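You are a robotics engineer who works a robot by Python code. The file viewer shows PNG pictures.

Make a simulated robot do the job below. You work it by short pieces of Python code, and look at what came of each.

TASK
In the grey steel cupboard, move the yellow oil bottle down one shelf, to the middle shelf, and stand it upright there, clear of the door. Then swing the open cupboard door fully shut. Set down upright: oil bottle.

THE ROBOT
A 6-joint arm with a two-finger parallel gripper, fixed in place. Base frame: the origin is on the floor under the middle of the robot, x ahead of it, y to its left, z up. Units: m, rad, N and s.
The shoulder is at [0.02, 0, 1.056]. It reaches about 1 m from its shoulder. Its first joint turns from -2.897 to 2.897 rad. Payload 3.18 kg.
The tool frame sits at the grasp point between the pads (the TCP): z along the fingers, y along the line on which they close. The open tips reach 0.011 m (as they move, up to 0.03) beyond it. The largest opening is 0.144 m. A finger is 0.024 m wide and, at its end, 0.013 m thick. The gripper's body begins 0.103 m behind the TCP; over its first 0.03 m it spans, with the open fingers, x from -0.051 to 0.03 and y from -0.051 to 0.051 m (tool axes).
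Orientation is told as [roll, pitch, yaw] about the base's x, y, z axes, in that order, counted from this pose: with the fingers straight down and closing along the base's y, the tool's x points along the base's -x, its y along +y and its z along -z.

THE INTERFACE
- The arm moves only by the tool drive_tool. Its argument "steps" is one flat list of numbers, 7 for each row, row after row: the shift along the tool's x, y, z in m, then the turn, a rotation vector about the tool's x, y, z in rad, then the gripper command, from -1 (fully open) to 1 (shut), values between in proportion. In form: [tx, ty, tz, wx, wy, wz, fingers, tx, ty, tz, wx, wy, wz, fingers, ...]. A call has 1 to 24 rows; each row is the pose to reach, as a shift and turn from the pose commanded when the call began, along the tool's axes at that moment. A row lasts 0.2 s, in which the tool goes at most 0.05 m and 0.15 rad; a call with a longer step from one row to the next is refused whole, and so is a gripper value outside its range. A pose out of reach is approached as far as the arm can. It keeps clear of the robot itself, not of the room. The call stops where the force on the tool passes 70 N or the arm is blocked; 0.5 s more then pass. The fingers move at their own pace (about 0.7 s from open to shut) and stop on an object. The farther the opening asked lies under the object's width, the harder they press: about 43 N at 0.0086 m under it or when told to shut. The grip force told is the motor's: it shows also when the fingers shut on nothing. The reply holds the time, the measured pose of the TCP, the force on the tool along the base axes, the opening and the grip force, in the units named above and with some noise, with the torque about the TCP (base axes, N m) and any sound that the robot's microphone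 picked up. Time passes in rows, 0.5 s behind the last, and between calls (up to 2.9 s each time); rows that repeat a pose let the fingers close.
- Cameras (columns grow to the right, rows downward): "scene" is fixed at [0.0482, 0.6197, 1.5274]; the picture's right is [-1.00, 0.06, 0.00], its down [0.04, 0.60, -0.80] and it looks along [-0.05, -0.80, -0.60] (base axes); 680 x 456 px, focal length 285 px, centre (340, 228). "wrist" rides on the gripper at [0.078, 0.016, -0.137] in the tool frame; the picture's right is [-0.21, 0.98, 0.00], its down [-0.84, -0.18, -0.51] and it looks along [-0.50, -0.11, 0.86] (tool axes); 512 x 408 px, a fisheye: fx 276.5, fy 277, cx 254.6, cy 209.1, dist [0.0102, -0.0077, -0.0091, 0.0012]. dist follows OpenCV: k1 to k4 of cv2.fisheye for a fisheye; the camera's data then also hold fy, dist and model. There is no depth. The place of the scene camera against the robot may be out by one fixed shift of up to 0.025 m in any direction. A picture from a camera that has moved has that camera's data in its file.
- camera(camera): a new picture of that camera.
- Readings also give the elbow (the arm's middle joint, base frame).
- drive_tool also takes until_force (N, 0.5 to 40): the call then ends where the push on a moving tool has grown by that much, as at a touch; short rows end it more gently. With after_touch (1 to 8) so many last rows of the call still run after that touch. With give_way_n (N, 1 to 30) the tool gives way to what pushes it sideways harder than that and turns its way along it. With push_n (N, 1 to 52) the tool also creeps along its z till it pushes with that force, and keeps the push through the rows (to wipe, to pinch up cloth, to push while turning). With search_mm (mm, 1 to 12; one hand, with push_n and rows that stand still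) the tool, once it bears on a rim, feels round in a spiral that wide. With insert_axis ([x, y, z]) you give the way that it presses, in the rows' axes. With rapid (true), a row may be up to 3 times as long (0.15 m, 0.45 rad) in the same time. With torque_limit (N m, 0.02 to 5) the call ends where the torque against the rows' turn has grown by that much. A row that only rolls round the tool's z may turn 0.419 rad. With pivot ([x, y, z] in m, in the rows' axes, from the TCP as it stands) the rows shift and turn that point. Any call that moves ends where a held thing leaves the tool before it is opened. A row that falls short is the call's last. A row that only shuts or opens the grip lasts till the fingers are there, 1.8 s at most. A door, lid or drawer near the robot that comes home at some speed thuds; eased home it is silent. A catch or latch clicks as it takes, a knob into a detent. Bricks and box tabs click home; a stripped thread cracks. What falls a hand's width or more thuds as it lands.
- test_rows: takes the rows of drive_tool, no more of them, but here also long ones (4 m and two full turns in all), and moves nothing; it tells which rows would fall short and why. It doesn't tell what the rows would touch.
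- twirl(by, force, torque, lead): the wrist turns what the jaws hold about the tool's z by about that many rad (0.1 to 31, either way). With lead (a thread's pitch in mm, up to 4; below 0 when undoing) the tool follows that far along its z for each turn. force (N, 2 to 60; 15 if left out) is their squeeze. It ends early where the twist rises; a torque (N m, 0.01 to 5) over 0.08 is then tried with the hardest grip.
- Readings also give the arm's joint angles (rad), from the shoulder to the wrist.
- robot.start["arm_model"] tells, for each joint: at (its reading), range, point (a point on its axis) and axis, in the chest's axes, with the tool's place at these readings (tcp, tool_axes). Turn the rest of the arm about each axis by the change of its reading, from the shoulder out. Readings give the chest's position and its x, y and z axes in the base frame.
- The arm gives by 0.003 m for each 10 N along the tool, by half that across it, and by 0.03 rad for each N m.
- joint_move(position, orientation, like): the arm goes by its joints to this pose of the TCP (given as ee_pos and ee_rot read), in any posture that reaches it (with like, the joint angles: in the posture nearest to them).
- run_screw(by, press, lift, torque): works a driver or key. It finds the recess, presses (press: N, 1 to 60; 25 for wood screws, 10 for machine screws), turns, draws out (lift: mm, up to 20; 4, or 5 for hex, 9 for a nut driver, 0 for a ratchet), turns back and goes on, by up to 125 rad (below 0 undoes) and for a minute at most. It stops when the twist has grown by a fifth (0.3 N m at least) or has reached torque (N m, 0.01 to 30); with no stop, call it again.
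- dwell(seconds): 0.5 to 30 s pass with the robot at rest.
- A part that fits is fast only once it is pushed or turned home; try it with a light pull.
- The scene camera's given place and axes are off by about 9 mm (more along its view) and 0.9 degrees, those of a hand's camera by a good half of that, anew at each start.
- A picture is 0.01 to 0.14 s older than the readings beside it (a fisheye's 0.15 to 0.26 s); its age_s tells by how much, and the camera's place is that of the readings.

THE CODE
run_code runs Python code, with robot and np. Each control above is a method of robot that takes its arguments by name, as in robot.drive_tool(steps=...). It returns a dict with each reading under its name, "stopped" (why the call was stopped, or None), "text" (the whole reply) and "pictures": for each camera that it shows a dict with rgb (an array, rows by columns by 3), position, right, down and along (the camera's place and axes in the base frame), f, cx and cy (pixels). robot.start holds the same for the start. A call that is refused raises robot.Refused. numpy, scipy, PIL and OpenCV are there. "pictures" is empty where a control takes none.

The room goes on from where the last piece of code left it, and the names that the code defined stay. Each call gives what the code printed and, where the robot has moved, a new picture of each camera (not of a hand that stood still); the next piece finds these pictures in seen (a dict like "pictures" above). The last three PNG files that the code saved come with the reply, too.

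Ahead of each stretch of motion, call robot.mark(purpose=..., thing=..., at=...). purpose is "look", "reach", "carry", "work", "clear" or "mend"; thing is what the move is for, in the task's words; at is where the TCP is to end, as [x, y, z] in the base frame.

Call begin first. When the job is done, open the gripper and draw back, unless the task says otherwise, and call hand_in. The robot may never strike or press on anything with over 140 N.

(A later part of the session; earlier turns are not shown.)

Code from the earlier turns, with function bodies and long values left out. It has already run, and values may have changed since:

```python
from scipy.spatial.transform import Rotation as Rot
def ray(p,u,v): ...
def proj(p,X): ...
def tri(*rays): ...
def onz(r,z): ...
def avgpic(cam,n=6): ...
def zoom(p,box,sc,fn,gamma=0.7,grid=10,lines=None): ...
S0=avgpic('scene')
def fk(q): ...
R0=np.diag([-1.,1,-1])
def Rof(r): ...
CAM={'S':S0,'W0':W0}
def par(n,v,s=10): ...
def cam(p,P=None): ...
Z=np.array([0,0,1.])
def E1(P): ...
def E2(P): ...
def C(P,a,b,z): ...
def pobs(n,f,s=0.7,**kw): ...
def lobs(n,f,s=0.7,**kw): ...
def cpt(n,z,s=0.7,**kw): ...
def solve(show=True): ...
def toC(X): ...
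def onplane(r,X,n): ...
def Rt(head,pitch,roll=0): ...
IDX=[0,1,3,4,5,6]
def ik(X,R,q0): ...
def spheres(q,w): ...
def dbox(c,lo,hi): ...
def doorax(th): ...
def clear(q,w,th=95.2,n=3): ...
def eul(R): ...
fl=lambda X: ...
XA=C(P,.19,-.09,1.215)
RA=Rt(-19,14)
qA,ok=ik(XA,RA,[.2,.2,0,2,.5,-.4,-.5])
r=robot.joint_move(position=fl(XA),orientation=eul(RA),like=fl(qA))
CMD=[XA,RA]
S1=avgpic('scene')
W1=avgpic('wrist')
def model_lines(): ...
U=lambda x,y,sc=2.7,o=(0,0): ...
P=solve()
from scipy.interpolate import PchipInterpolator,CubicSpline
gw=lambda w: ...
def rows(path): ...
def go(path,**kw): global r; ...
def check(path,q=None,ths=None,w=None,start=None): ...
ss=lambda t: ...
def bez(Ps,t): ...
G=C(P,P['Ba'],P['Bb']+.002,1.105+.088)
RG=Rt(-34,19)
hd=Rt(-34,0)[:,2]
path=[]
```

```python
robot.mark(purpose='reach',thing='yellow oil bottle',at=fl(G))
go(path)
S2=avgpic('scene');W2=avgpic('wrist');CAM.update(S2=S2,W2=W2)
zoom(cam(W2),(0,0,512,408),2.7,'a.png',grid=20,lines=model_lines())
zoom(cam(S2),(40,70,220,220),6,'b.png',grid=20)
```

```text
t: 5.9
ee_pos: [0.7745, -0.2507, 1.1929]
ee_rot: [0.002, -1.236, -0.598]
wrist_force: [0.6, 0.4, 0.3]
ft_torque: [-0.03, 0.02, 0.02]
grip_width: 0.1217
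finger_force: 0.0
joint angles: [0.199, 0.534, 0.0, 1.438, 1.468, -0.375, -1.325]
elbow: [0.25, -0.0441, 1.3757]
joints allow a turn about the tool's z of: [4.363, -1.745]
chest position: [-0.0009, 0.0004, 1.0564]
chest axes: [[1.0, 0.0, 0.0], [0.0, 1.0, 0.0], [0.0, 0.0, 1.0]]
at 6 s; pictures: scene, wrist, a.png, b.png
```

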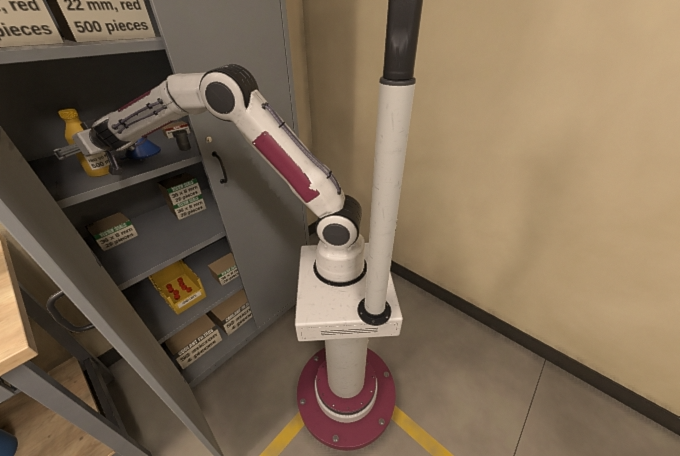

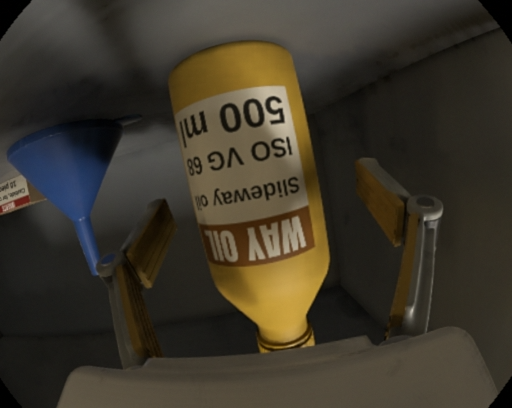

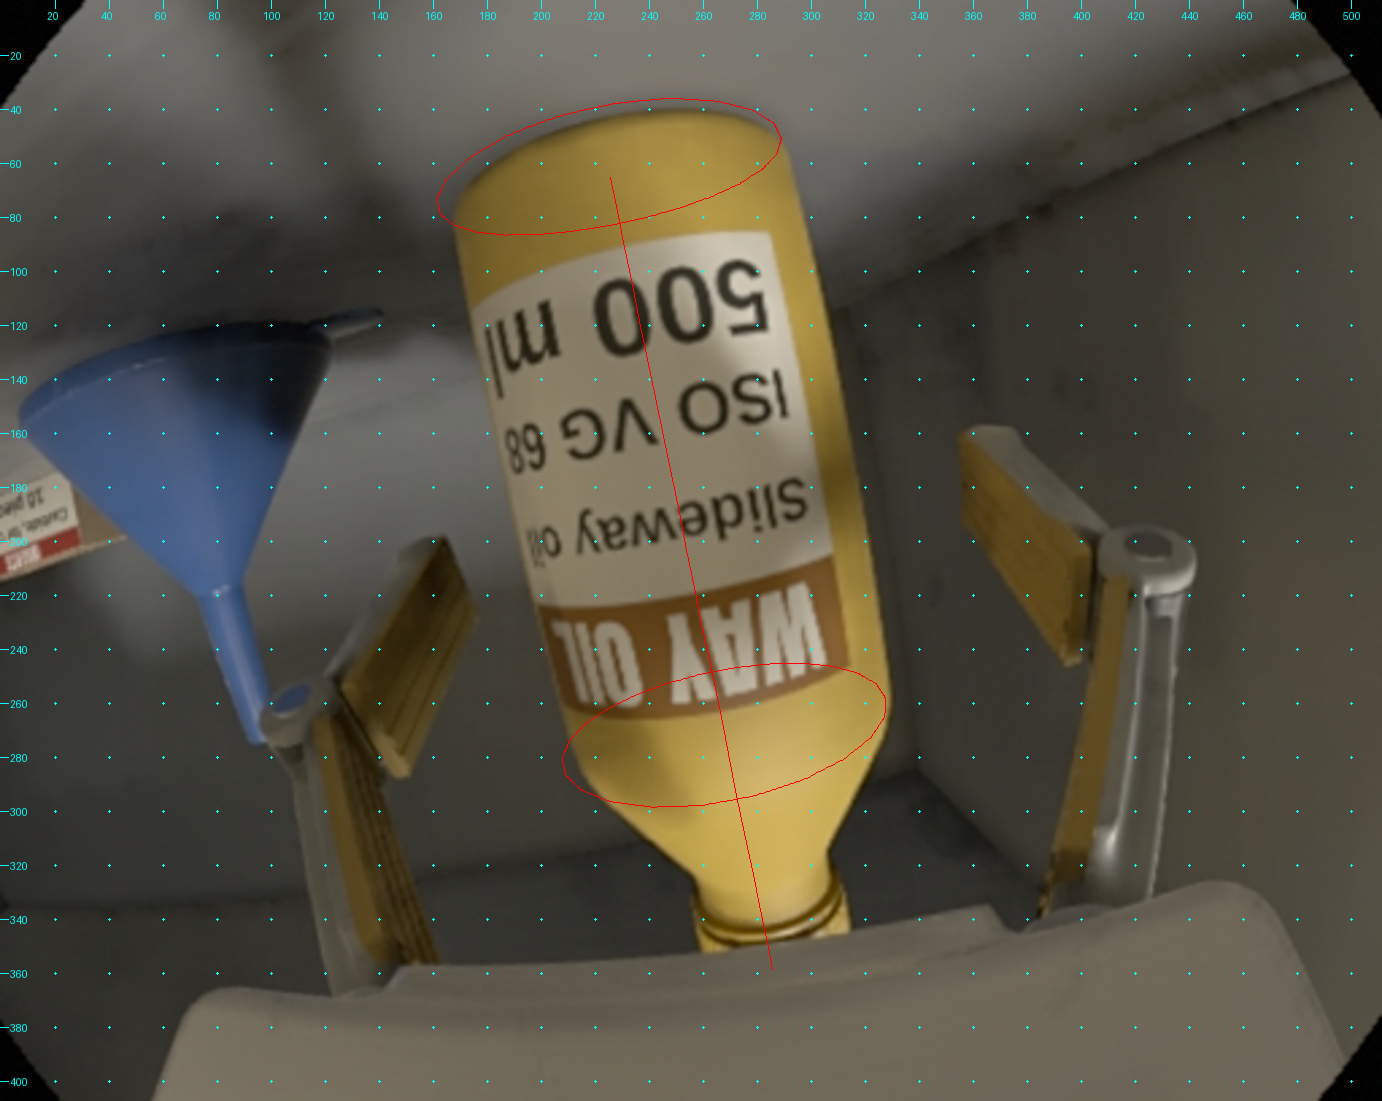

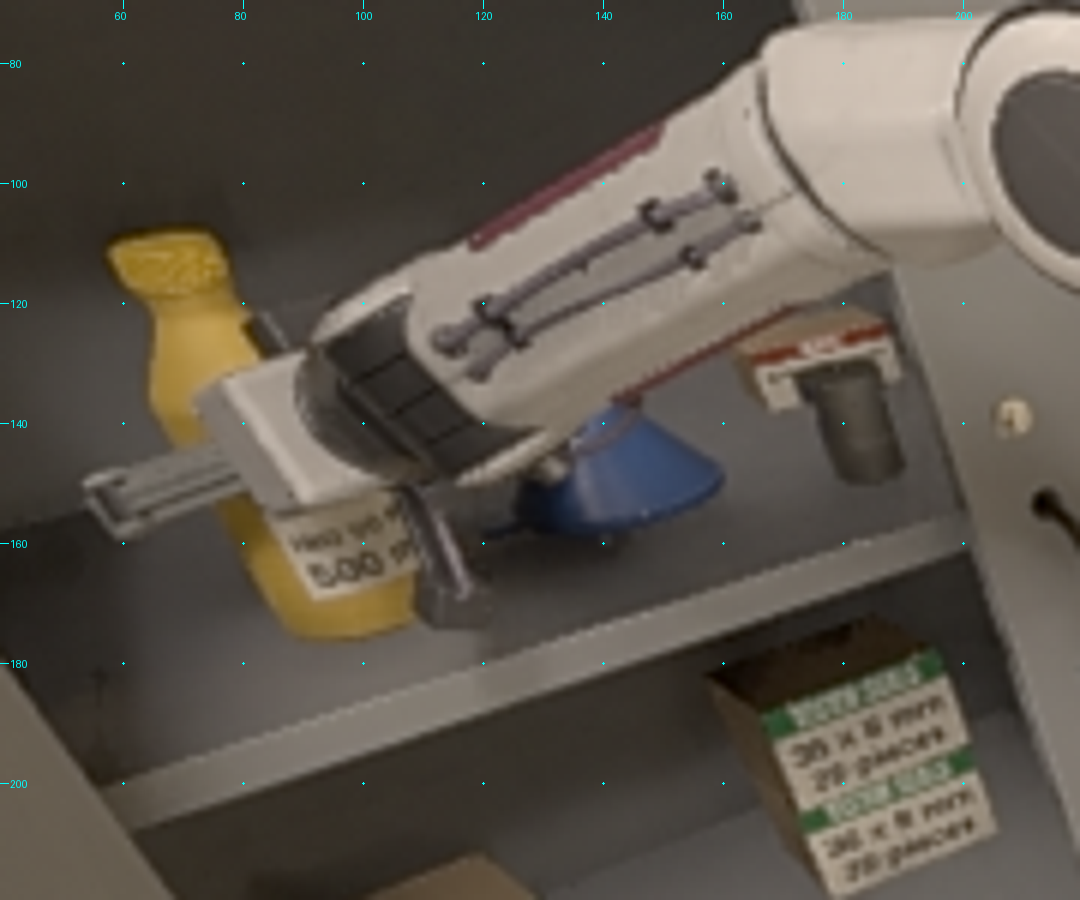

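```python
robot.mark(purpose='reach',thing='yellow oil bottle',at=fl(G))
GH=gw(.062)
go([(G,RG,gw(w)) for w in(.097,.08,.07,.062)])
lobs('bottle',lambda P:(C(P,'Ba','Bb',0),Z,P['Br']),W2=[U(458,255),U(510,500),U(566,720),U(792,170),U(851,420),U(888,660)])
pobs('ftab',lambda P:C(P,'ftab_a','ftab_b','zft'),1.5,W2=U(383,314))
pobs('ftip',lambda P:C(P,'ftip_a','ftip_b','zf'),1.5,W2=U(263,741))
```

```text
t: 8.1
ee_pos: [0.7745, -0.2509, 1.1932]
ee_rot: [0.004, -1.238, -0.597]
wrist_force: [-0.3, -0.5, 0.4]
mean force: [-0.23, -0.17, 0.17]
ft_torque: [0.01, -0.01, 0.02]
grip_width: 0.07
finger_force: 38.9
joint angles: [0.199, 0.534, 0.0, 1.438, 1.466, -0.374, -1.321]
elbow: [0.25, -0.0441, 1.3757]
joints allow a turn about the tool's z of: [4.363, -1.745]
chest position: [-0.0009, 0.0004, 1.0564]
chest axes: [[1.0, 0.0, 0.0], [0.0, 1.0, 0.0], [0.0, 0.0, 1.0]]
at 8 s; pictures: scene, wrist
```

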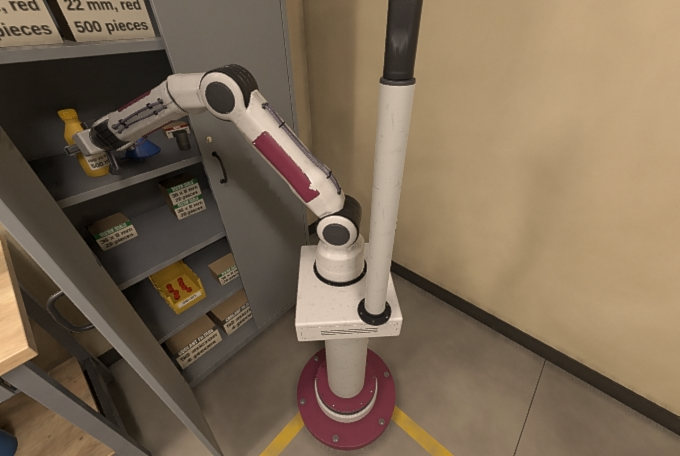

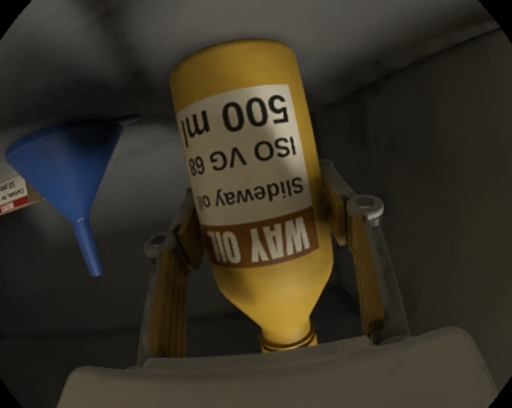

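```python
Wg=seen['wrist']
P=solve(False);print({k:round(float(P[k]),4) for k in('ox','oy','phi','Ba','Bb','Br','Bh','z2','z3','bs','fx','fy','hx','hy')},toC(G))
def spline(W,n,ramp=.2,wt=None):
    W=np.array(W,float);wt=np.r_[1,1,1,np.zeros(W.shape[1]-3)] if wt is None else np.array(wt)
    s=np.r_[0,np.cumsum(np.linalg.norm(np.diff(W,axis=0)*wt,axis=1))];f=PchipInterpolator(s,W)
    u=np.linspace(0,s[-1],1000);L=np.r_[0,np.cumsum(np.linalg.norm(np.diff(f(u),axis=0)*wt,axis=1))]
    t=(np.arange(n)+.5)/n;v=np.minimum(1,np.minimum(t,1-t)/ramp)**.8
    return f(np.interp(np.cumsum(v)/v.sum()*L[-1],L,u))
g=toC(G);zp=G[2]-(P['z3']-P['z2'])
Wp=[g,g+[-.002,-.012,.024],(.243,.06,1.226),(.228,-.015,1.21),(.22,-.047,1.13),(.215,-.047,1.02),(.212,-.02,.94),(.212,.05,.888),(.215,.125,.874),(.217,.16,zp+.018)]
path=[(C(P,*w),RG,GH) for w in spline(Wp,22)]
check(path)
for X,_,_ in path:
    c=toC(X);print([round(float(dbox(c[None],[-1,P['bs']-.037,P[z]-.026-.107],[1,1,P[z]+.088])[0]),3) for z in('z3','z2')],end='')
print(robot.test_rows(steps=rows(path))['text'],zp)
```

```text
rms 0.7107909292429206 [(('cedge', 'W1', (83.2037037037037, 364.3148148148148)), 5.4)]
{'ox': 0.4731, 'oy': -0.3212, 'phi': 0.7885, 'Ba': 0.2621, 'Bb': 0.1684, 'Br': 0.0368, 'Bh': 0.195, 'z2': 0.7523, 'z3': 1.1033, 'bs': 0.0538, 'fx': 0.4944, 'fy': 0.2693, 'hx': 0.7696, 'hy': -0.0559} [0.2619 0.1642 1.193 ]
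0 [0.262 0.162 1.199] step 0.007 0.000 [ 0.2   0.52  1.44  1.48 -0.37 -1.34] True [(0.062, 'z3', 'cam'), (0.093, 'side', 'link'), (0.105, 'door', 'body')]
1 [0.26  0.156 1.214] step 0.016 0.000 [ 0.19  0.5   1.44  1.56 -0.38 -1.42] True [(0.077, 'z3', 'cam'), (0.095, 'side', 'link'), (0.105, 'door', 'body')]
2 [0.257 0.134 1.221] step 0.024 0.000 [ 0.18  0.44  1.51  1.53 -0.39 -1.38] True [(0.097, 'z3', 'cam'), (0.098, 'side', 'link'), (0.105, 'door', 'body')]
3 [0.251 0.103 1.225] step 0.032 0.000 [ 0.15  0.37  1.62  1.47 -0.42 -1.3 ] True [(0.103, 'z3', 'finger'), (0.104, 'side', 'link'), (0.109, 'door', 'body')]
4 [0.244 0.065 1.226] step 0.038 0.000 [ 0.12  0.28  1.74  1.41 -0.46 -1.23] True [(0.104, 'z3', 'finger'), (0.105, 'door', 'link'), (0.111, 'side', 'link')]
5 [0.237 0.028 1.223] step 0.038 0.000 [ 0.08  0.21  1.85  1.36 -0.5  -1.15] True [(0.101, 'z3', 'finger'), (0.108, 'door', 'link'), (0.12, 'side', 'link')]
6 [ 0.23  -0.008  1.214] step 0.038 0.000 [ 0.03  0.14  1.97  1.31 -0.55 -1.07] True [(0.099, 'z3', 'finger'), (0.118, 'door', 'finger'), (0.129, 'side', 'finger')]
7 [ 0.224 -0.032  1.187] step 0.037 0.000 [-0.    0.12  2.08  1.21 -0.6  -0.92] True [(0.088, 'z3', 'finger'), (0.126, 'door', 'finger'), (0.14, 'side', 'finger')]
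8 [ 0.221 -0.045  1.151] step 0.038 0.000 [-0.02  0.15  2.17  1.08 -0.67 -0.75] True [(0.074, 'z3', 'finger'), (0.13, 'door', 'finger'), (0.147, 'side', 'finger')]
9 [ 0.219 -0.047  1.113] step 0.038 0.000 [-0.02  0.21  2.23  0.96 -0.73 -0.59] True [(0.066, 'z3', 'finger'), (0.132, 'door', 'finger'), (0.15, 'side', 'finger')]
10 [ 0.217 -0.047  1.076] step 0.038 0.000 [-0.02  0.29  2.28  0.86 -0.8  -0.45] True [(0.066, 'z3', 'finger'), (0.134, 'door', 'finger'), (0.151, 'side', 'finger')]
11 [ 0.216 -0.047  1.038] step 0.038 0.000 [-0.01  0.37  2.31  0.78 -0.88 -0.34] True [(0.078, 'z3', 'finger'), (0.136, 'door', 'finger'), (0.153, 'side', 'finger')]
12 [ 0.214 -0.045  1.   ] step 0.038 0.000 [-0.01  0.47  2.32  0.71 -0.96 -0.24] True [(0.1, 'z3', 'finger'), (0.137, 'door', 'finger'), (0.153, 'side', 'finger')]
13 [ 0.213 -0.033  0.964] step 0.038 0.000 [ 0.02  0.58  2.3   0.65 -1.02 -0.17] True [(0.122, 'z3', 'finger'), (0.137, 'door', 'finger'), (0.151, 'side', 'finger')]
14 [ 0.212 -0.014  0.931] step 0.038 0.000 [ 0.05  0.68  2.25  0.59 -1.06 -0.12] True [(0.136, 'door', 'finger'), (0.145, 'z3', 'finger'), (0.148, 'side', 'finger')]
15 [0.212 0.014 0.906] step 0.038 0.000 [ 0.1   0.76  2.17  0.54 -1.06 -0.11] True [(0.134, 'door', 'link'), (0.136, 'z2', 'finger'), (0.143, 'z3', 'body')]
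16 [0.212 0.048 0.889] step 0.038 0.000 [ 0.15  0.83  2.07  0.5  -1.03 -0.12] True [(0.118, 'z2', 'finger'), (0.131, 'z3', 'body'), (0.133, 'door', 'link')]
17 [0.213 0.085 0.881] step 0.038 0.000 [ 0.19  0.88  1.96  0.46 -0.97 -0.14] True [(0.11, 'z2', 'finger'), (0.117, 'z3', 'body'), (0.133, 'cdoor', 'body')]
18 [0.215 0.116 0.876] step 0.032 0.000 [ 0.23  0.92  1.86  0.44 -0.91 -0.16] True [(0.105, 'z2', 'finger'), (0.112, 'z3', 'body'), (0.129, 'cdoor', 'body')]
19 [0.216 0.139 0.869] step 0.024 0.000 [ 0.25  0.96  1.78  0.43 -0.87 -0.17] True [(0.093, 'z2', 'cam'), (0.11, 'z3', 'body'), (0.129, 'cdoor', 'body')]
20 [0.217 0.154 0.863] step 0.016 0.000 [ 0.26  0.99  1.72  0.43 -0.84 -0.18] True [(0.078, 'z2', 'cam'), (0.113, 'z3', 'body'), (0.125, 'cdoor', 'wrist')]
21 [0.217 0.16  0.86 ] step 0.007 0.000 [ 0.27  1.    1.7   0.42 -0.83 -0.18] True [(0.072, 'z2', 'cam'), (0.115, 'z3', 'body'), (0.122, 'cdoor', 'wrist')]
[0.008, 0.359][0.023, 0.374][0.03, 0.381][0.033, 0.384][0.035, 0.386][0.032, 0.383][0.033, 0.374][0.049, 0.35][0.061, 0.317][0.064, 0.281][0.064, 0.244][0.064, 0.207][0.062, 0.171][0.05, 0.133][0.05, 0.096][0.064, 0.066][0.082, 0.048][0.089, 0.041][0.094, 0.036][0.101, 0.029][0.108, 0.022][0.11, 0.02]every row is in reach 0.8419724151347352
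at 8 s; pictures: scene, wrist
```

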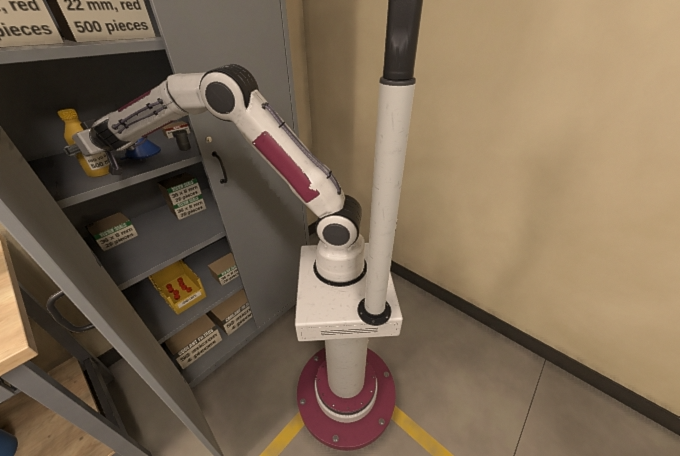

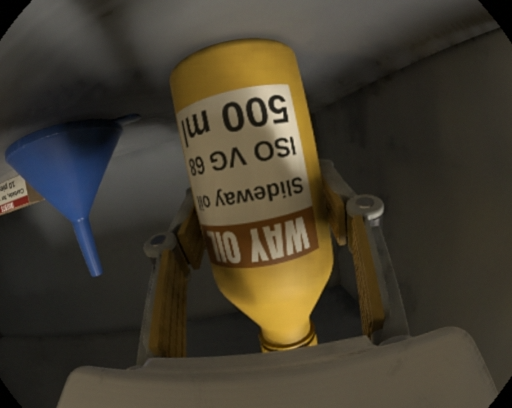

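```python
robot.mark(purpose='carry',thing='yellow oil bottle',at=fl(C(P,.217,.16,zp)))
go(path)
S3=avgpic('scene');W3=avgpic('wrist');CAM.update(S3=S3,W3=W3)
zoom(cam(W3),(0,0,512,408),2.7,'a.png',grid=20,lines=[[C(P,'stackG_a','stackG_b','zg'),C(P,'stackG_a','stackG_b','z2'),C(P,'stackBR_a','stackBR_b','z2')],[C(P,'aw','bs','z2'),C(P,'aw',.45,'z2')]])
zoom(cam(S3),(60,130,280,320),5.5,'b.png',grid=20)
```

```text
t: 13.1
ee_pos: [0.7405, -0.28, 0.86]
ee_rot: [0.004, -1.238, -0.599]
wrist_force: [0.3, 0.1, -3.0]
ft_torque: [-0.02, -0.05, -0.03]
grip_width: 0.07
finger_force: 40.0
joint angles: [0.267, 1.004, 0.0, 1.696, 0.428, -0.826, -0.187]
elbow: [0.3641, -0.095, 1.2346]
joints allow a turn about the tool's z of: [3.142, -2.793]
chest position: [-0.0008, 0.0004, 1.0564]
chest axes: [[1.0, 0.0, -0.0001], [0.0, 1.0, 0.0], [0.0001, 0.0, 1.0]]
at 13 s; pictures: scene, wrist, a.png, b.png
```

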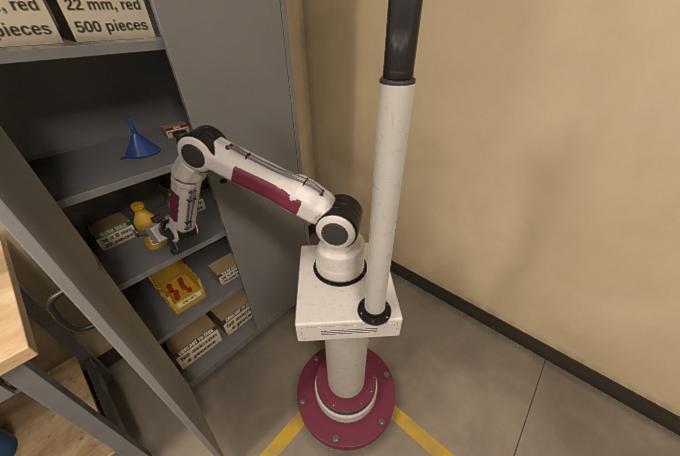

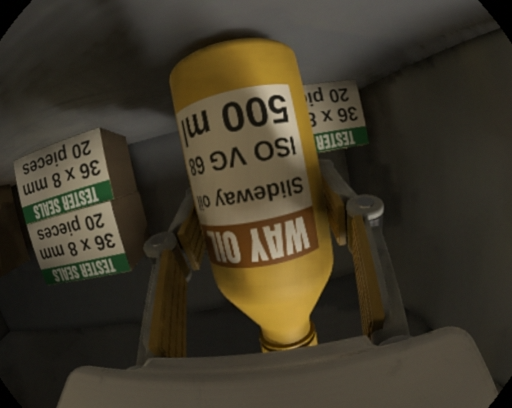

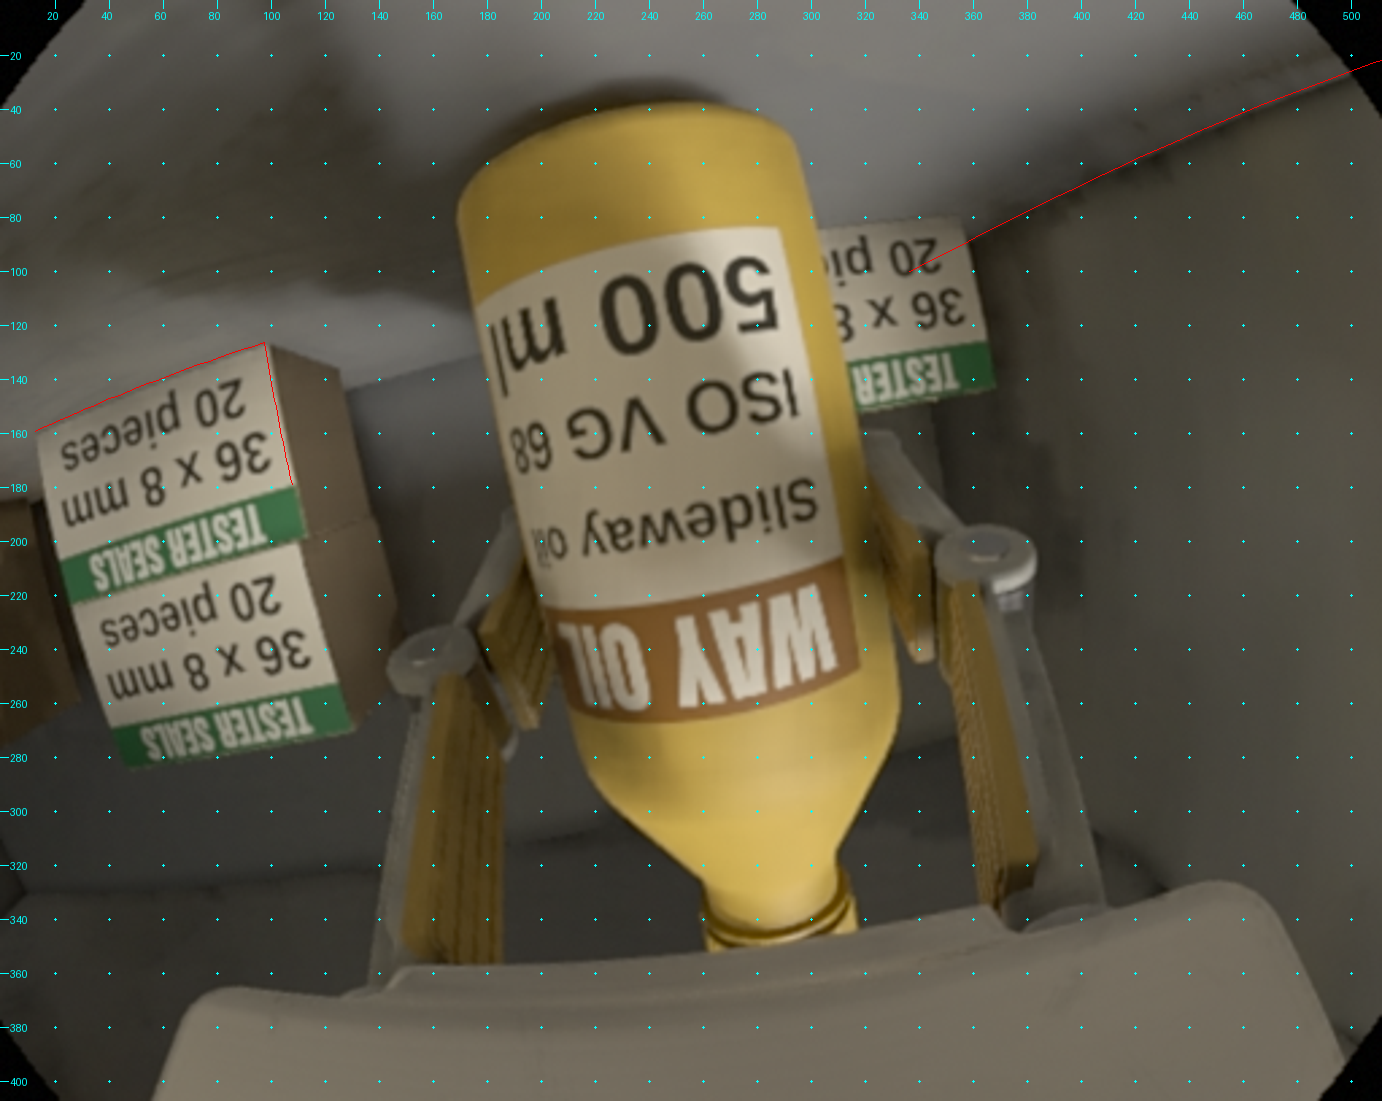

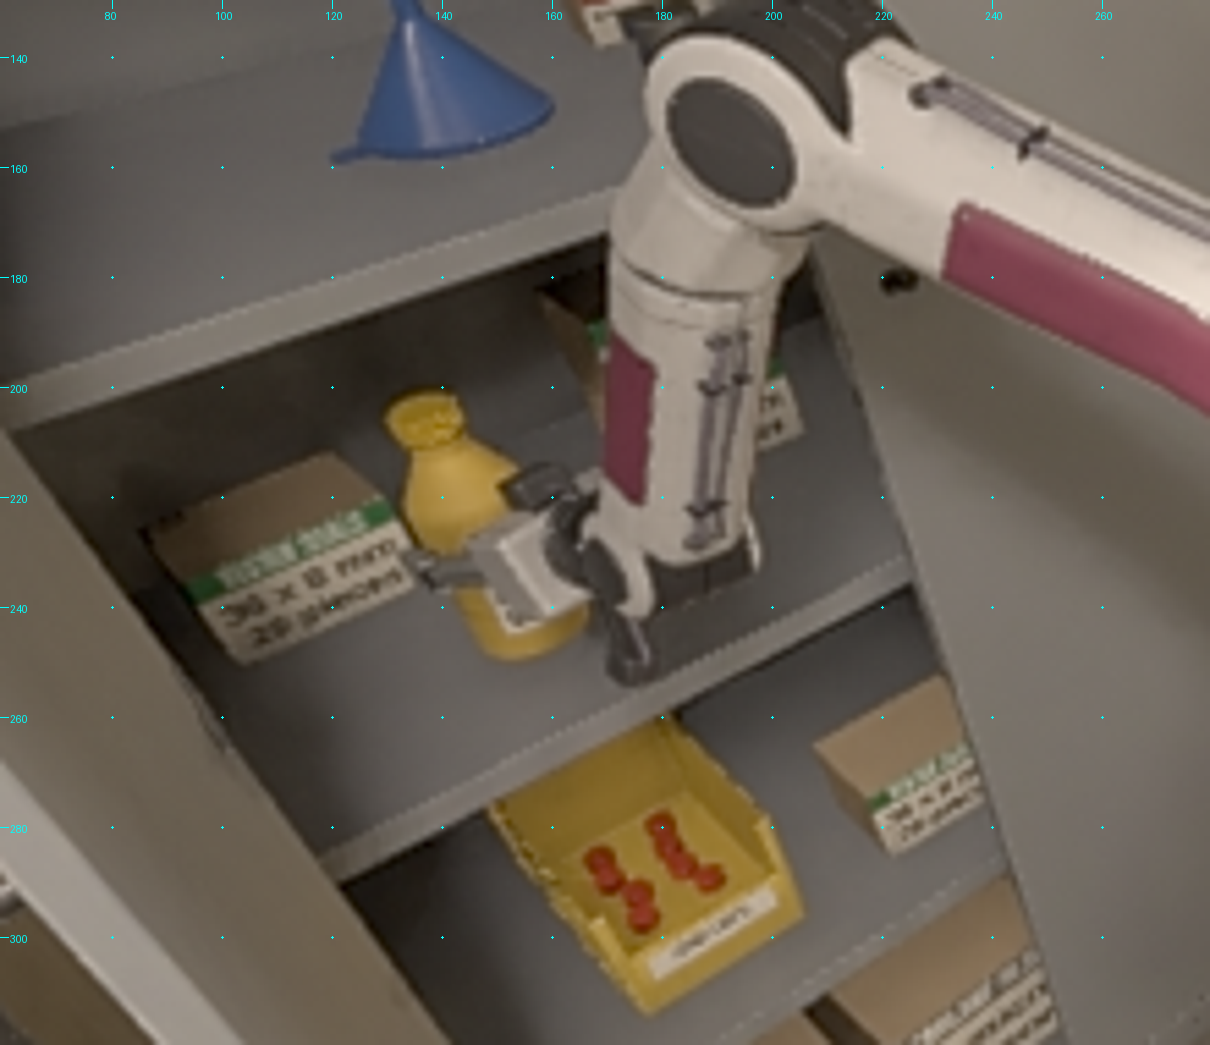

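```python
X=CMD[0].copy()
dz=[.005,.009,.012,.014,.0155,.017,.0185,.02,.0215,.023,.0245,.026,.028]
go([(X-Z*d,RG,GH) for d in dz],until_force=3.0)
print(r['stopped'])
```

```text
t: 15.1
ee_pos: [0.7392, -0.2802, 0.8446]
ee_rot: [0.004, -1.238, -0.599]
wrist_force: [-0.4, 0.0, -0.2]
ft_torque: [0.02, -0.02, 0.02]
grip_width: 0.07
finger_force: 40.0
joint angles: [0.265, 1.035, 0.0, 1.688, 0.419, -0.846, -0.175]
elbow: [0.3634, -0.0939, 1.223]
joints allow a turn about the tool's z of: [3.142, -2.793]
chest position: [-0.0009, 0.0004, 1.0564]
chest axes: [[1.0, 0.0, 0.0], [0.0, 1.0, 0.0], [0.0, 0.0, 1.0]]
stopped in row 7: the force on the tool changed by as much as was asked; the commanded pose now lies on the row's line, as far along as the tool got
stopped in row 7: the force on the tool changed by as much as was asked; the commanded pose now lies on the row's line, as far along as the tool got
at 15 s; pictures: scene, wrist
```

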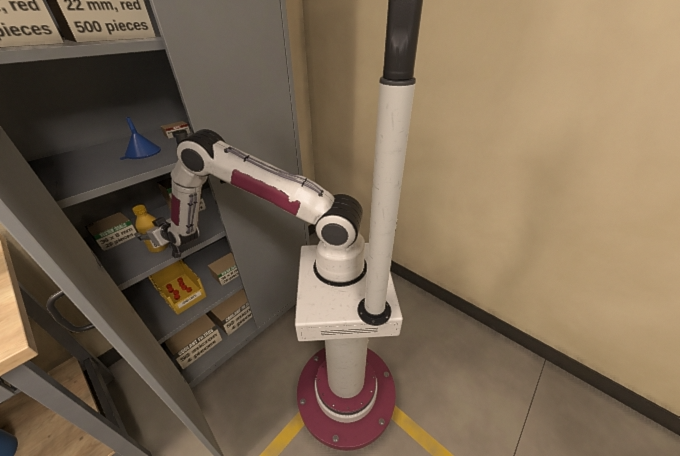

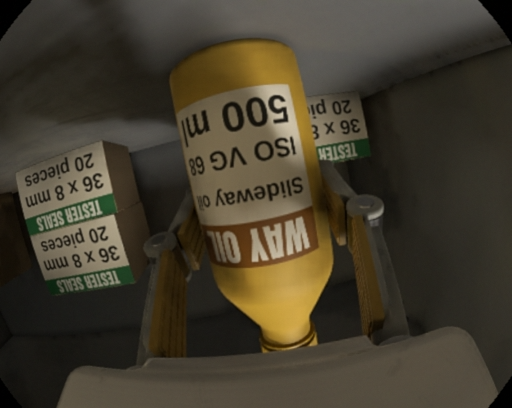

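```python
XP=np.r_[X[:2],r['ee_pos'][2]];CMD[:]=[XP,RG]
XO=XP-hd*.16+Z*.025
path=[(XP,RG,gw(w)) for w in(.078,.1,.115)]+[(XP+(XO-XP)*t,RG,gw(.115)) for t in ss(np.linspace(0,1,8)[1:])]
check(path)
robot.mark(purpose='clear',thing='yellow oil bottle',at=fl(XO))
go(path)
S4=avgpic('scene');W4=avgpic('wrist');CAM.update(S4=S4,W4=W4)
zoom(cam(W4),(0,0,512,408),2.7,'a.png',grid=20,lines=model_lines()[:10])
zoom(cam(S4),(60,130,280,320),5.5,'b.png',grid=20)
```

```text
0 [0.217 0.16  0.845] step 0.000 0.000 [ 0.27  1.04  1.69  0.42 -0.85 -0.17] True [(0.061, 'z2', 'cam'), (0.122, 'cdoor', 'wrist'), (0.129, 'z3', 'fore')]
1 [0.217 0.16  0.845] step 0.000 0.000 [ 0.27  1.04  1.69  0.42 -0.85 -0.17] True [(0.061, 'z2', 'cam'), (0.12, 'side', 'link'), (0.122, 'cdoor', 'wrist')]
2 [0.217 0.16  0.845] step 0.000 0.000 [ 0.27  1.04  1.69  0.42 -0.85 -0.17] True [(0.061, 'z2', 'cam'), (0.113, 'side', 'link'), (0.122, 'cdoor', 'wrist')]
3 [0.215 0.151 0.846] step 0.009 0.000 [ 0.26  1.02  1.72  0.42 -0.87 -0.17] True [(0.068, 'z2', 'cam'), (0.115, 'side', 'link'), (0.125, 'cdoor', 'wrist')]
4 [0.211 0.129 0.85 ] step 0.023 0.000 [ 0.25  0.99  1.81  0.42 -0.92 -0.14] True [(0.082, 'z2', 'finger'), (0.119, 'side', 'link'), (0.124, 'cdoor', 'body')]
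5 [0.205 0.098 0.854] step 0.032 0.000 [ 0.22  0.95  1.92  0.42 -0.98 -0.12] True [(0.087, 'z2', 'finger'), (0.123, 'cdoor', 'body'), (0.124, 'door', 'link')]
6 [0.199 0.065 0.86 ] step 0.034 0.000 [ 0.2   0.91  2.03  0.43 -1.05 -0.09] True [(0.092, 'z2', 'finger'), (0.111, 'cdoor', 'link'), (0.123, 'door', 'link')]
7 [0.193 0.034 0.865] step 0.032 0.000 [ 0.17  0.87  2.13  0.45 -1.12 -0.06] True [(0.097, 'z2', 'finger'), (0.102, 'cdoor', 'link'), (0.128, 'door', 'link')]
8 [0.189 0.012 0.868] step 0.023 0.000 [ 0.14  0.85  2.2   0.47 -1.16 -0.04] True [(0.098, 'cdoor', 'link'), (0.103, 'z2', 'finger'), (0.135, 'door', 'finger')]
9 [0.187 0.003 0.87 ] step 0.009 0.000 [ 0.13  0.84  2.23  0.47 -1.18 -0.03] True [(0.097, 'cdoor', 'link'), (0.106, 'z2', 'finger'), (0.137, 'door', 'finger')]
t: 18.5
ee_pos: [0.6061, -0.1909, 0.8705]
ee_rot: [0.005, -1.238, -0.599]
wrist_force: [0.0, -0.7, 0.0]
ft_torque: [0.03, -0.03, -0.02]
grip_width: 0.1153
finger_force: 0.1
joint angles: [0.134, 0.84, 0.0, 2.229, 0.471, -1.173, -0.033]
elbow: [0.3334, -0.0446, 1.2905]
joints allow a turn about the tool's z of: [2.967, -2.967]
chest position: [-0.0009, 0.0004, 1.0564]
chest axes: [[1.0, 0.0, 0.0], [0.0, 1.0, 0.0], [0.0, 0.0, 1.0]]
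at 18 s; pictures: scene, wrist, a.png, b.png
```

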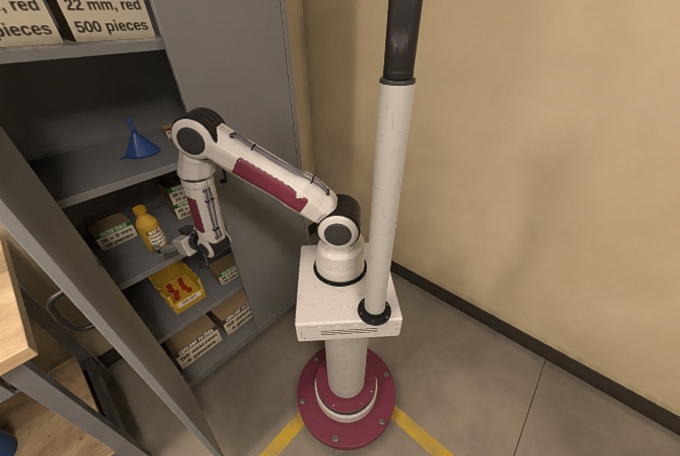

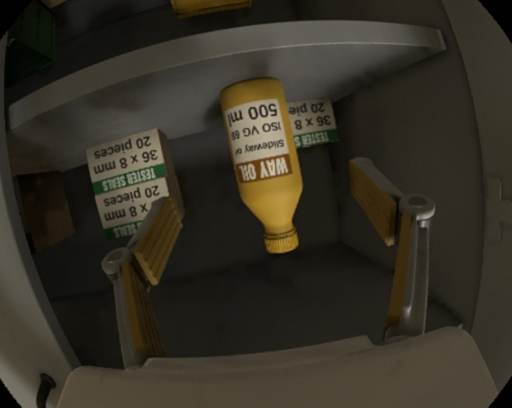

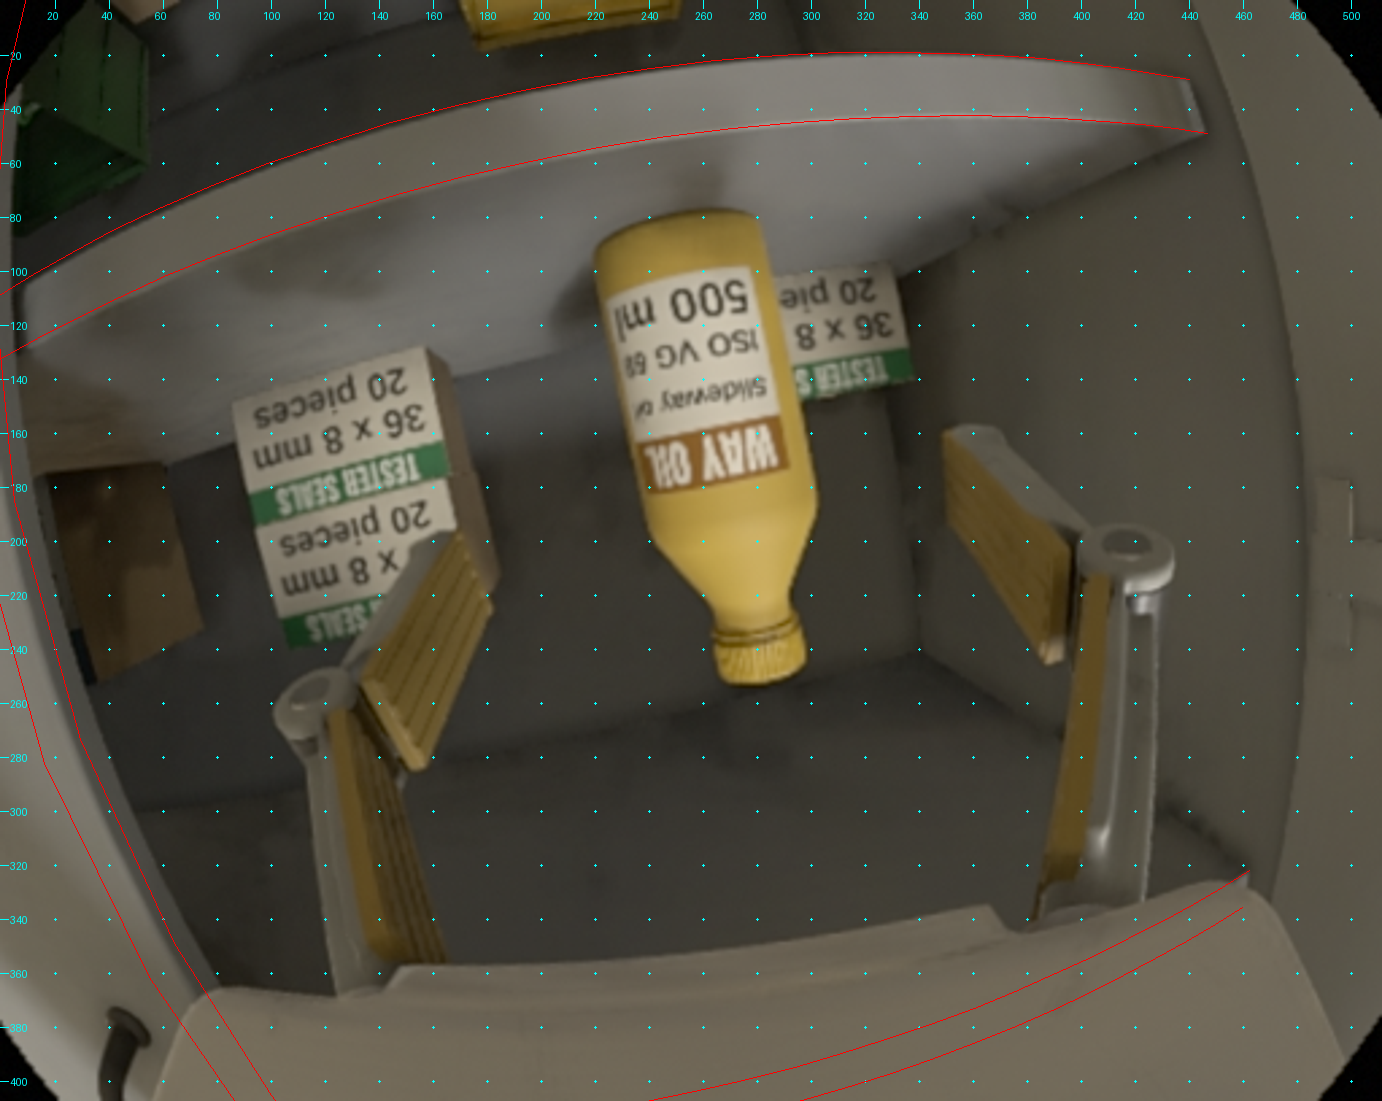

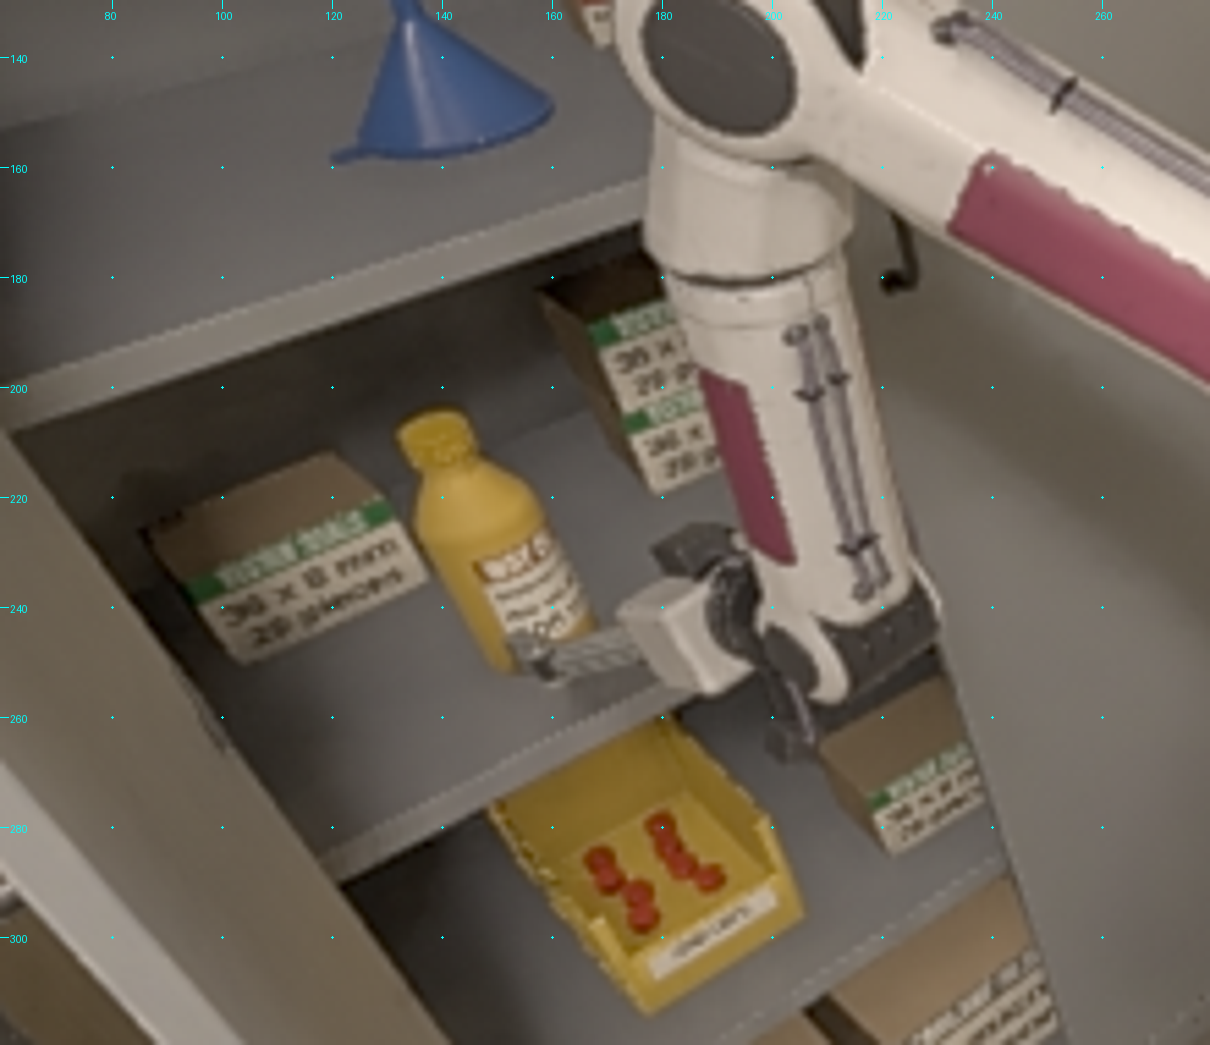

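```python
lobs('cedge',lambda P:(C(P,0,'th',0),Z),W4=[U(36,480),U(97,690),U(218,985)])
lobs('cedgef',lambda P:(C(P,0,0,0),Z),2,W4=[U(50,665),U(122,850),U(195,990)])
lobs('ohinge',lambda P:(np.array([P['hx'],P['hy'],0]),Z),1,W4=[U(1198,30),U(1262,230),U(1303,500),U(1305,720),U(1277,890)])
pobs('stackBL',lambda P:C(P,'stackG_a','stackG_b','z2'),W4=U(426,346),W3=U(269,344),S1=(178.8,219.3))
pobs('stackBR',lambda P:C(P,'stackBR_a','stackBR_b','z2'),W4=U(232,402),W3=U(36,434))
cpt('chlow','zh',1.5,W4=U(129,1027),S=(221.5,180.8))
P=solve(False);print({k:round(float(P[k]),4) for k in('ox','oy','phi','z2','z3','bs','bp','th','aw','chlow_a','chlow_b','zh')})
F=np.array([P['fx'],P['fy'],0]);H=np.array([P['hx'],P['hy'],0]);f_,h_=toC(F),toC(H)
print(F,H,f_,h_,np.linalg.norm(F-H),np.degrees(np.arctan2(-(f_-h_)[1],-(f_-h_)[0])))
Sc=cam(S0)
for uv in[(279.5,2),(285.5,55),(306,243),(308,235)]: print(uv,toC(onplane(ray(Sc,*uv),C(P,0,0,0),E2(P))))
print('knuckle',toC(onplane(ray(cam(W4),*U(1333,510)),C(P,.415,0,0),E1(P))))
```

```text
rms 0.8844675777065717 [(('cedge', 'W0', (147.5, 129.5)), 2.6), (('cedge', 'W1', (83.2037037037037, 364.3148148148148)), 6.1), (('cedge', 'W4', (35.425925925925924, 255.05555555555554)), -4.1), (('ohinge', 'W4', (482.8333333333333, 266.16666666666663)), -3.4), (('ohinge', 'W4', (472.46296296296293, 329.1296296296296)), -2.7)]
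{'ox': 0.4838, 'oy': -0.3531, 'phi': 0.7874, 'z2': 0.7538, 'z3': 1.1042, 'bs': 0.0238, 'bp': -0.0054, 'th': 0.016, 'aw': 0.4266, 'chlow_a': -0.0406, 'chlow_b': -0.0061, 'zh': 0.9925}
[0.4956 0.2673 0.    ] [ 0.7667 -0.0564  0.    ] [ 0.4479 -0.4294  0.    ] [ 0.4099 -0.0089  0.    ] 0.4222520187971686 95.16851366417767
(279.5, 2) [-0.4222 -0.      1.5381]
(285.5, 55) [-0.424   0.      1.3781]
(306, 243) [-0.4287 -0.      0.4234]
(308, 235) [-0.4498 -0.      0.4712]
knuckle [ 0.415  -0.0206  0.8977]
at 18 s; pictures: none, as the robot has not moved
```

```python
HG=np.array([.428,-.008]);DW=.425
def pushpose(th,head,rr=.372,gap=0,z=.91,pitch=19):
    u,nn=doorax(th);R=Rt(head,pitch)
    N=nn[0]*E1(P)+nn[1]*E2(P)
    d=.013*abs(R[:,1]@N)+.012*abs(R[:,0]@N)
    T=HG+u*rr+nn*(.003+d+gap)
    return C(P,T[0],T[1],z)-.03*R[:,2],R
Xs,Rs=pushpose(95.2,-72,gap=.02);xs=toC(Xs);c0=toC(CMD[0]);print(c0,xs)
Wp=[(*c0,-34),(.275,-.18,.895,-42),(.345,-.37,.915,-54),(.405,-.49,.92,-63),(.475,-.515,.92,-69),(.515,-.475,.92,-72),(*xs,-72)]
path=[(C(P,*w[:3]),Rt(w[3],19),gw(.115*(1-min(1,(i+1)/8)))) for i,w in enumerate(spline(Wp,21))]
qe=check(path);print(robot.test_rows(steps=rows(path))['text'])
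ths=np.linspace(95.2,0,14)
hof=lambda th:-50-22*ss(th/70)
check([(*pushpose(t,hof(t)),1) for t in ths],q=qe,ths=ths,start=path[-1][:2]);
```

```text
[ 0.2019 -0.0274  0.8696] [ 0.511  -0.4004  0.9198]
0 [ 0.205 -0.034  0.871] step 0.008 0.005 [ 0.11  0.84  2.23  0.5  -1.18 -0.03] True [(0.107, 'z2', 'finger'), (0.131, 'cdoor', 'link'), (0.136, 'door', 'finger')]
1 [ 0.214 -0.05   0.874] step 0.018 0.013 [ 0.06  0.83  2.25  0.57 -1.19 -0.03] True [(0.114, 'z2', 'finger'), (0.135, 'door', 'finger'), (0.147, 'side', 'finger')]
2 [ 0.226 -0.074  0.878] step 0.028 0.021 [-0.02  0.81  2.28  0.67 -1.2  -0.03] True [(0.13, 'z2', 'finger'), (0.131, 'door', 'link'), (0.152, 'side', 'finger')]
3 [ 0.242 -0.106  0.884] step 0.036 0.029 [-0.13  0.8   2.29  0.81 -1.2  -0.04] True [(0.124, 'door', 'link'), (0.153, 'z2', 'finger'), (0.161, 'side', 'finger')]
4 [ 0.259 -0.144  0.89 ] step 0.042 0.035 [-0.26  0.78  2.3   0.98 -1.2  -0.06] True [(0.116, 'door', 'link'), (0.155, 'handle', 'wrist'), (0.179, 'side', 'finger')]
5 [ 0.276 -0.181  0.895] step 0.042 0.037 [-0.38  0.77  2.28  1.15 -1.2  -0.09] True [(0.104, 'door', 'body'), (0.134, 'handle', 'wrist'), (0.203, 'side', 'finger')]
6 [ 0.291 -0.22   0.9  ] step 0.042 0.039 [-0.5   0.76  2.25  1.32 -1.2  -0.13] True [(0.088, 'door', 'body'), (0.116, 'handle', 'body'), (0.232, 'side', 'finger')]
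7 [ 0.304 -0.259  0.905] step 0.042 0.042 [-0.62  0.76  2.21  1.49 -1.22 -0.19] True [(0.074, 'door', 'body'), (0.094, 'handle', 'body'), (0.262, 'bench', 'link')]
8 [ 0.318 -0.298  0.909] step 0.042 0.043 [-0.72  0.76  2.14  1.66 -1.25 -0.25] True [(0.06, 'door', 'body'), (0.078, 'handle', 'body'), (0.259, 'bench', 'link')]
9 [ 0.332 -0.337  0.913] step 0.042 0.045 [-0.81  0.78  2.06  1.8  -1.3  -0.31] True [(0.045, 'door', 'body'), (0.067, 'handle', 'body'), (0.26, 'bench', 'finger')]
10 [ 0.347 -0.376  0.915] step 0.042 0.046 [-0.89  0.81  1.96  1.94 -1.36 -0.37] True [(0.037, 'door', 'body'), (0.073, 'handle', 'body'), (0.263, 'bench', 'finger')]
11 [ 0.362 -0.415  0.917] step 0.042 0.043 [-0.95  0.84  1.86  2.05 -1.43 -0.42] True [(0.047, 'door', 'link'), (0.092, 'handle', 'link'), (0.273, 'bench', 'finger')]
12 [ 0.378 -0.453  0.919] step 0.042 0.045 [-1.01  0.88  1.73  2.14 -1.51 -0.47] True [(0.048, 'door', 'link'), (0.1, 'handle', 'link'), (0.287, 'bench', 'finger')]
13 [ 0.402 -0.487  0.92 ] step 0.041 0.056 [-1.05  0.95  1.55  2.22 -1.62 -0.53] True [(0.045, 'door', 'finger'), (0.105, 'handle', 'finger'), (0.298, 'bench', 'finger')]
14 [ 0.438 -0.507  0.92 ] step 0.041 0.061 [-1.05  1.06  1.29  2.26 -1.74 -0.62] True [(0.042, 'door', 'finger'), (0.105, 'handle', 'finger'), (0.295, 'bench', 'finger')]
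15 [ 0.479 -0.515  0.92 ] step 0.041 0.056 [-1.03  1.2   0.97  2.25 -1.88 -0.75] True [(0.051, 'door', 'finger'), (0.109, 'handle', 'finger'), (0.284, 'bench', 'finger')]
16 [ 0.51  -0.489  0.92 ] step 0.041 0.041 [-0.98  1.34  0.66  2.19 -1.97 -0.9 ] True [(0.038, 'door', 'finger'), (0.092, 'handle', 'finger'), (0.25, 'bench', 'finger')]
17 [ 0.515 -0.454  0.92 ] step 0.035 0.006 [-0.93  1.33  0.66  2.16 -1.94 -0.92] True [(0.019, 'door', 'finger'), (0.07, 'handle', 'finger'), (0.215, 'bench', 'finger')]
18 [ 0.514 -0.426  0.92 ] step 0.028 0.000 [-0.89  1.31  0.72  2.15 -1.89 -0.92] True [(0.018, 'door', 'finger'), (0.059, 'handle', 'finger'), (0.19, 'bench', 'finger')]
19 [ 0.512 -0.408  0.92 ] step 0.018 0.000 [-0.86  1.3   0.75  2.14 -1.87 -0.91] True [(0.018, 'door', 'finger'), (0.052, 'handle', 'link'), (0.174, 'bench', 'finger')]
20 [ 0.511 -0.4    0.92 ] step 0.008 0.000 [-0.85  1.29  0.77  2.14 -1.85 -0.91] True [(0.017, 'door', 'finger'), (0.049, 'handle', 'link'), (0.168, 'bench', 'finger')]
every row is in reach
0 [ 0.491 -0.402  0.92 ] step 0.020 0.000 [-0.86  1.21  0.94  2.16 -1.8  -0.83] True [(-0.003, 'door', 'finger'), (0.047, 'handle', 'link'), (0.179, 'bench', 'finger')]
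1 [ 0.443 -0.406  0.92 ] step 0.048 0.000 [-0.87  1.08  1.24  2.19 -1.71 -0.68] True [(-0.001, 'door', 'finger'), (0.046, 'handle', 'link'), (0.211, 'bench', 'finger')]
2 [ 0.395 -0.403  0.92 ] step 0.048 0.000 [-0.87  0.98  1.48  2.21 -1.63 -0.56] True [(-0.0, 'door', 'finger'), (0.045, 'handle', 'link'), (0.243, 'bench', 'finger')]
3 [ 0.348 -0.394  0.92 ] step 0.048 0.000 [-0.86  0.9   1.69  2.2  -1.55 -0.47] True [(0.0, 'door', 'finger'), (0.044, 'handle', 'link'), (0.273, 'bench', 'link')]
4 [ 0.302 -0.379  0.92 ] step 0.048 0.004 [-0.84  0.83  1.87  2.17 -1.48 -0.38] True [(0.001, 'door', 'finger'), (0.044, 'handle', 'link'), (0.297, 'bench', 'body')]
5 [ 0.258 -0.358  0.92 ] step 0.049 0.024 [-0.8   0.77  2.05  2.11 -1.39 -0.29] True [(0.001, 'door', 'finger'), (0.044, 'handle', 'link'), (0.315, 'bench', 'body')]
6 [ 0.216 -0.332  0.92 ] step 0.049 0.041 [-0.75  0.72  2.22  2.   -1.32 -0.2 ] True [(0.001, 'door', 'finger'), (0.044, 'handle', 'link'), (0.336, 'bench', 'body')]
7 [ 0.178 -0.301  0.92 ] step 0.049 0.052 [-0.67  0.68  2.37  1.83 -1.26 -0.09] True [(0.001, 'door', 'finger'), (0.044, 'handle', 'link'), (0.307, 'chandle', 'finger')]
8 [ 0.144 -0.266  0.92 ] step 0.049 0.059 [-0.55  0.66  2.5   1.62 -1.24  0.02] True [(0.001, 'door', 'finger'), (0.044, 'handle', 'link'), (0.26, 'chandle', 'finger')]
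9 [ 0.115 -0.227  0.92 ] step 0.049 0.060 [-0.39  0.66  2.59  1.37 -1.26  0.11] False [(0.001, 'door', 'finger'), (0.044, 'handle', 'link'), (0.214, 'chandle', 'finger')]
10 [ 0.092 -0.184  0.92 ] step 0.049 0.056 [-0.19  0.66  2.63  1.11 -1.3   0.14] False [(0.001, 'door', 'finger'), (0.043, 'handle', 'link'), (0.17, 'chandle', 'finger')]
11 [ 0.074 -0.138  0.92 ] step 0.049 0.046 [ 0.01  0.66  2.62  0.87 -1.32  0.1 ] False [(0.0, 'door', 'finger'), (0.042, 'handle', 'link'), (0.124, 'cdoor', 'finger')]
12 [ 0.063 -0.091  0.92 ] step 0.049 0.032 [ 0.17  0.66  2.54  0.7  -1.29  0.04] True [(-0.0, 'door', 'finger'), (0.042, 'handle', 'link'), (0.078, 'cdoor', 'finger')]
13 [ 0.059 -0.044  0.92 ] step 0.047 0.012 [ 0.27  0.67  2.44  0.61 -1.21 -0.02] True [(-0.0, 'door', 'finger'), (0.044, 'cdoor', 'finger'), (0.044, 'handle', 'link')]
at 18 s; pictures: scene, wrist
```

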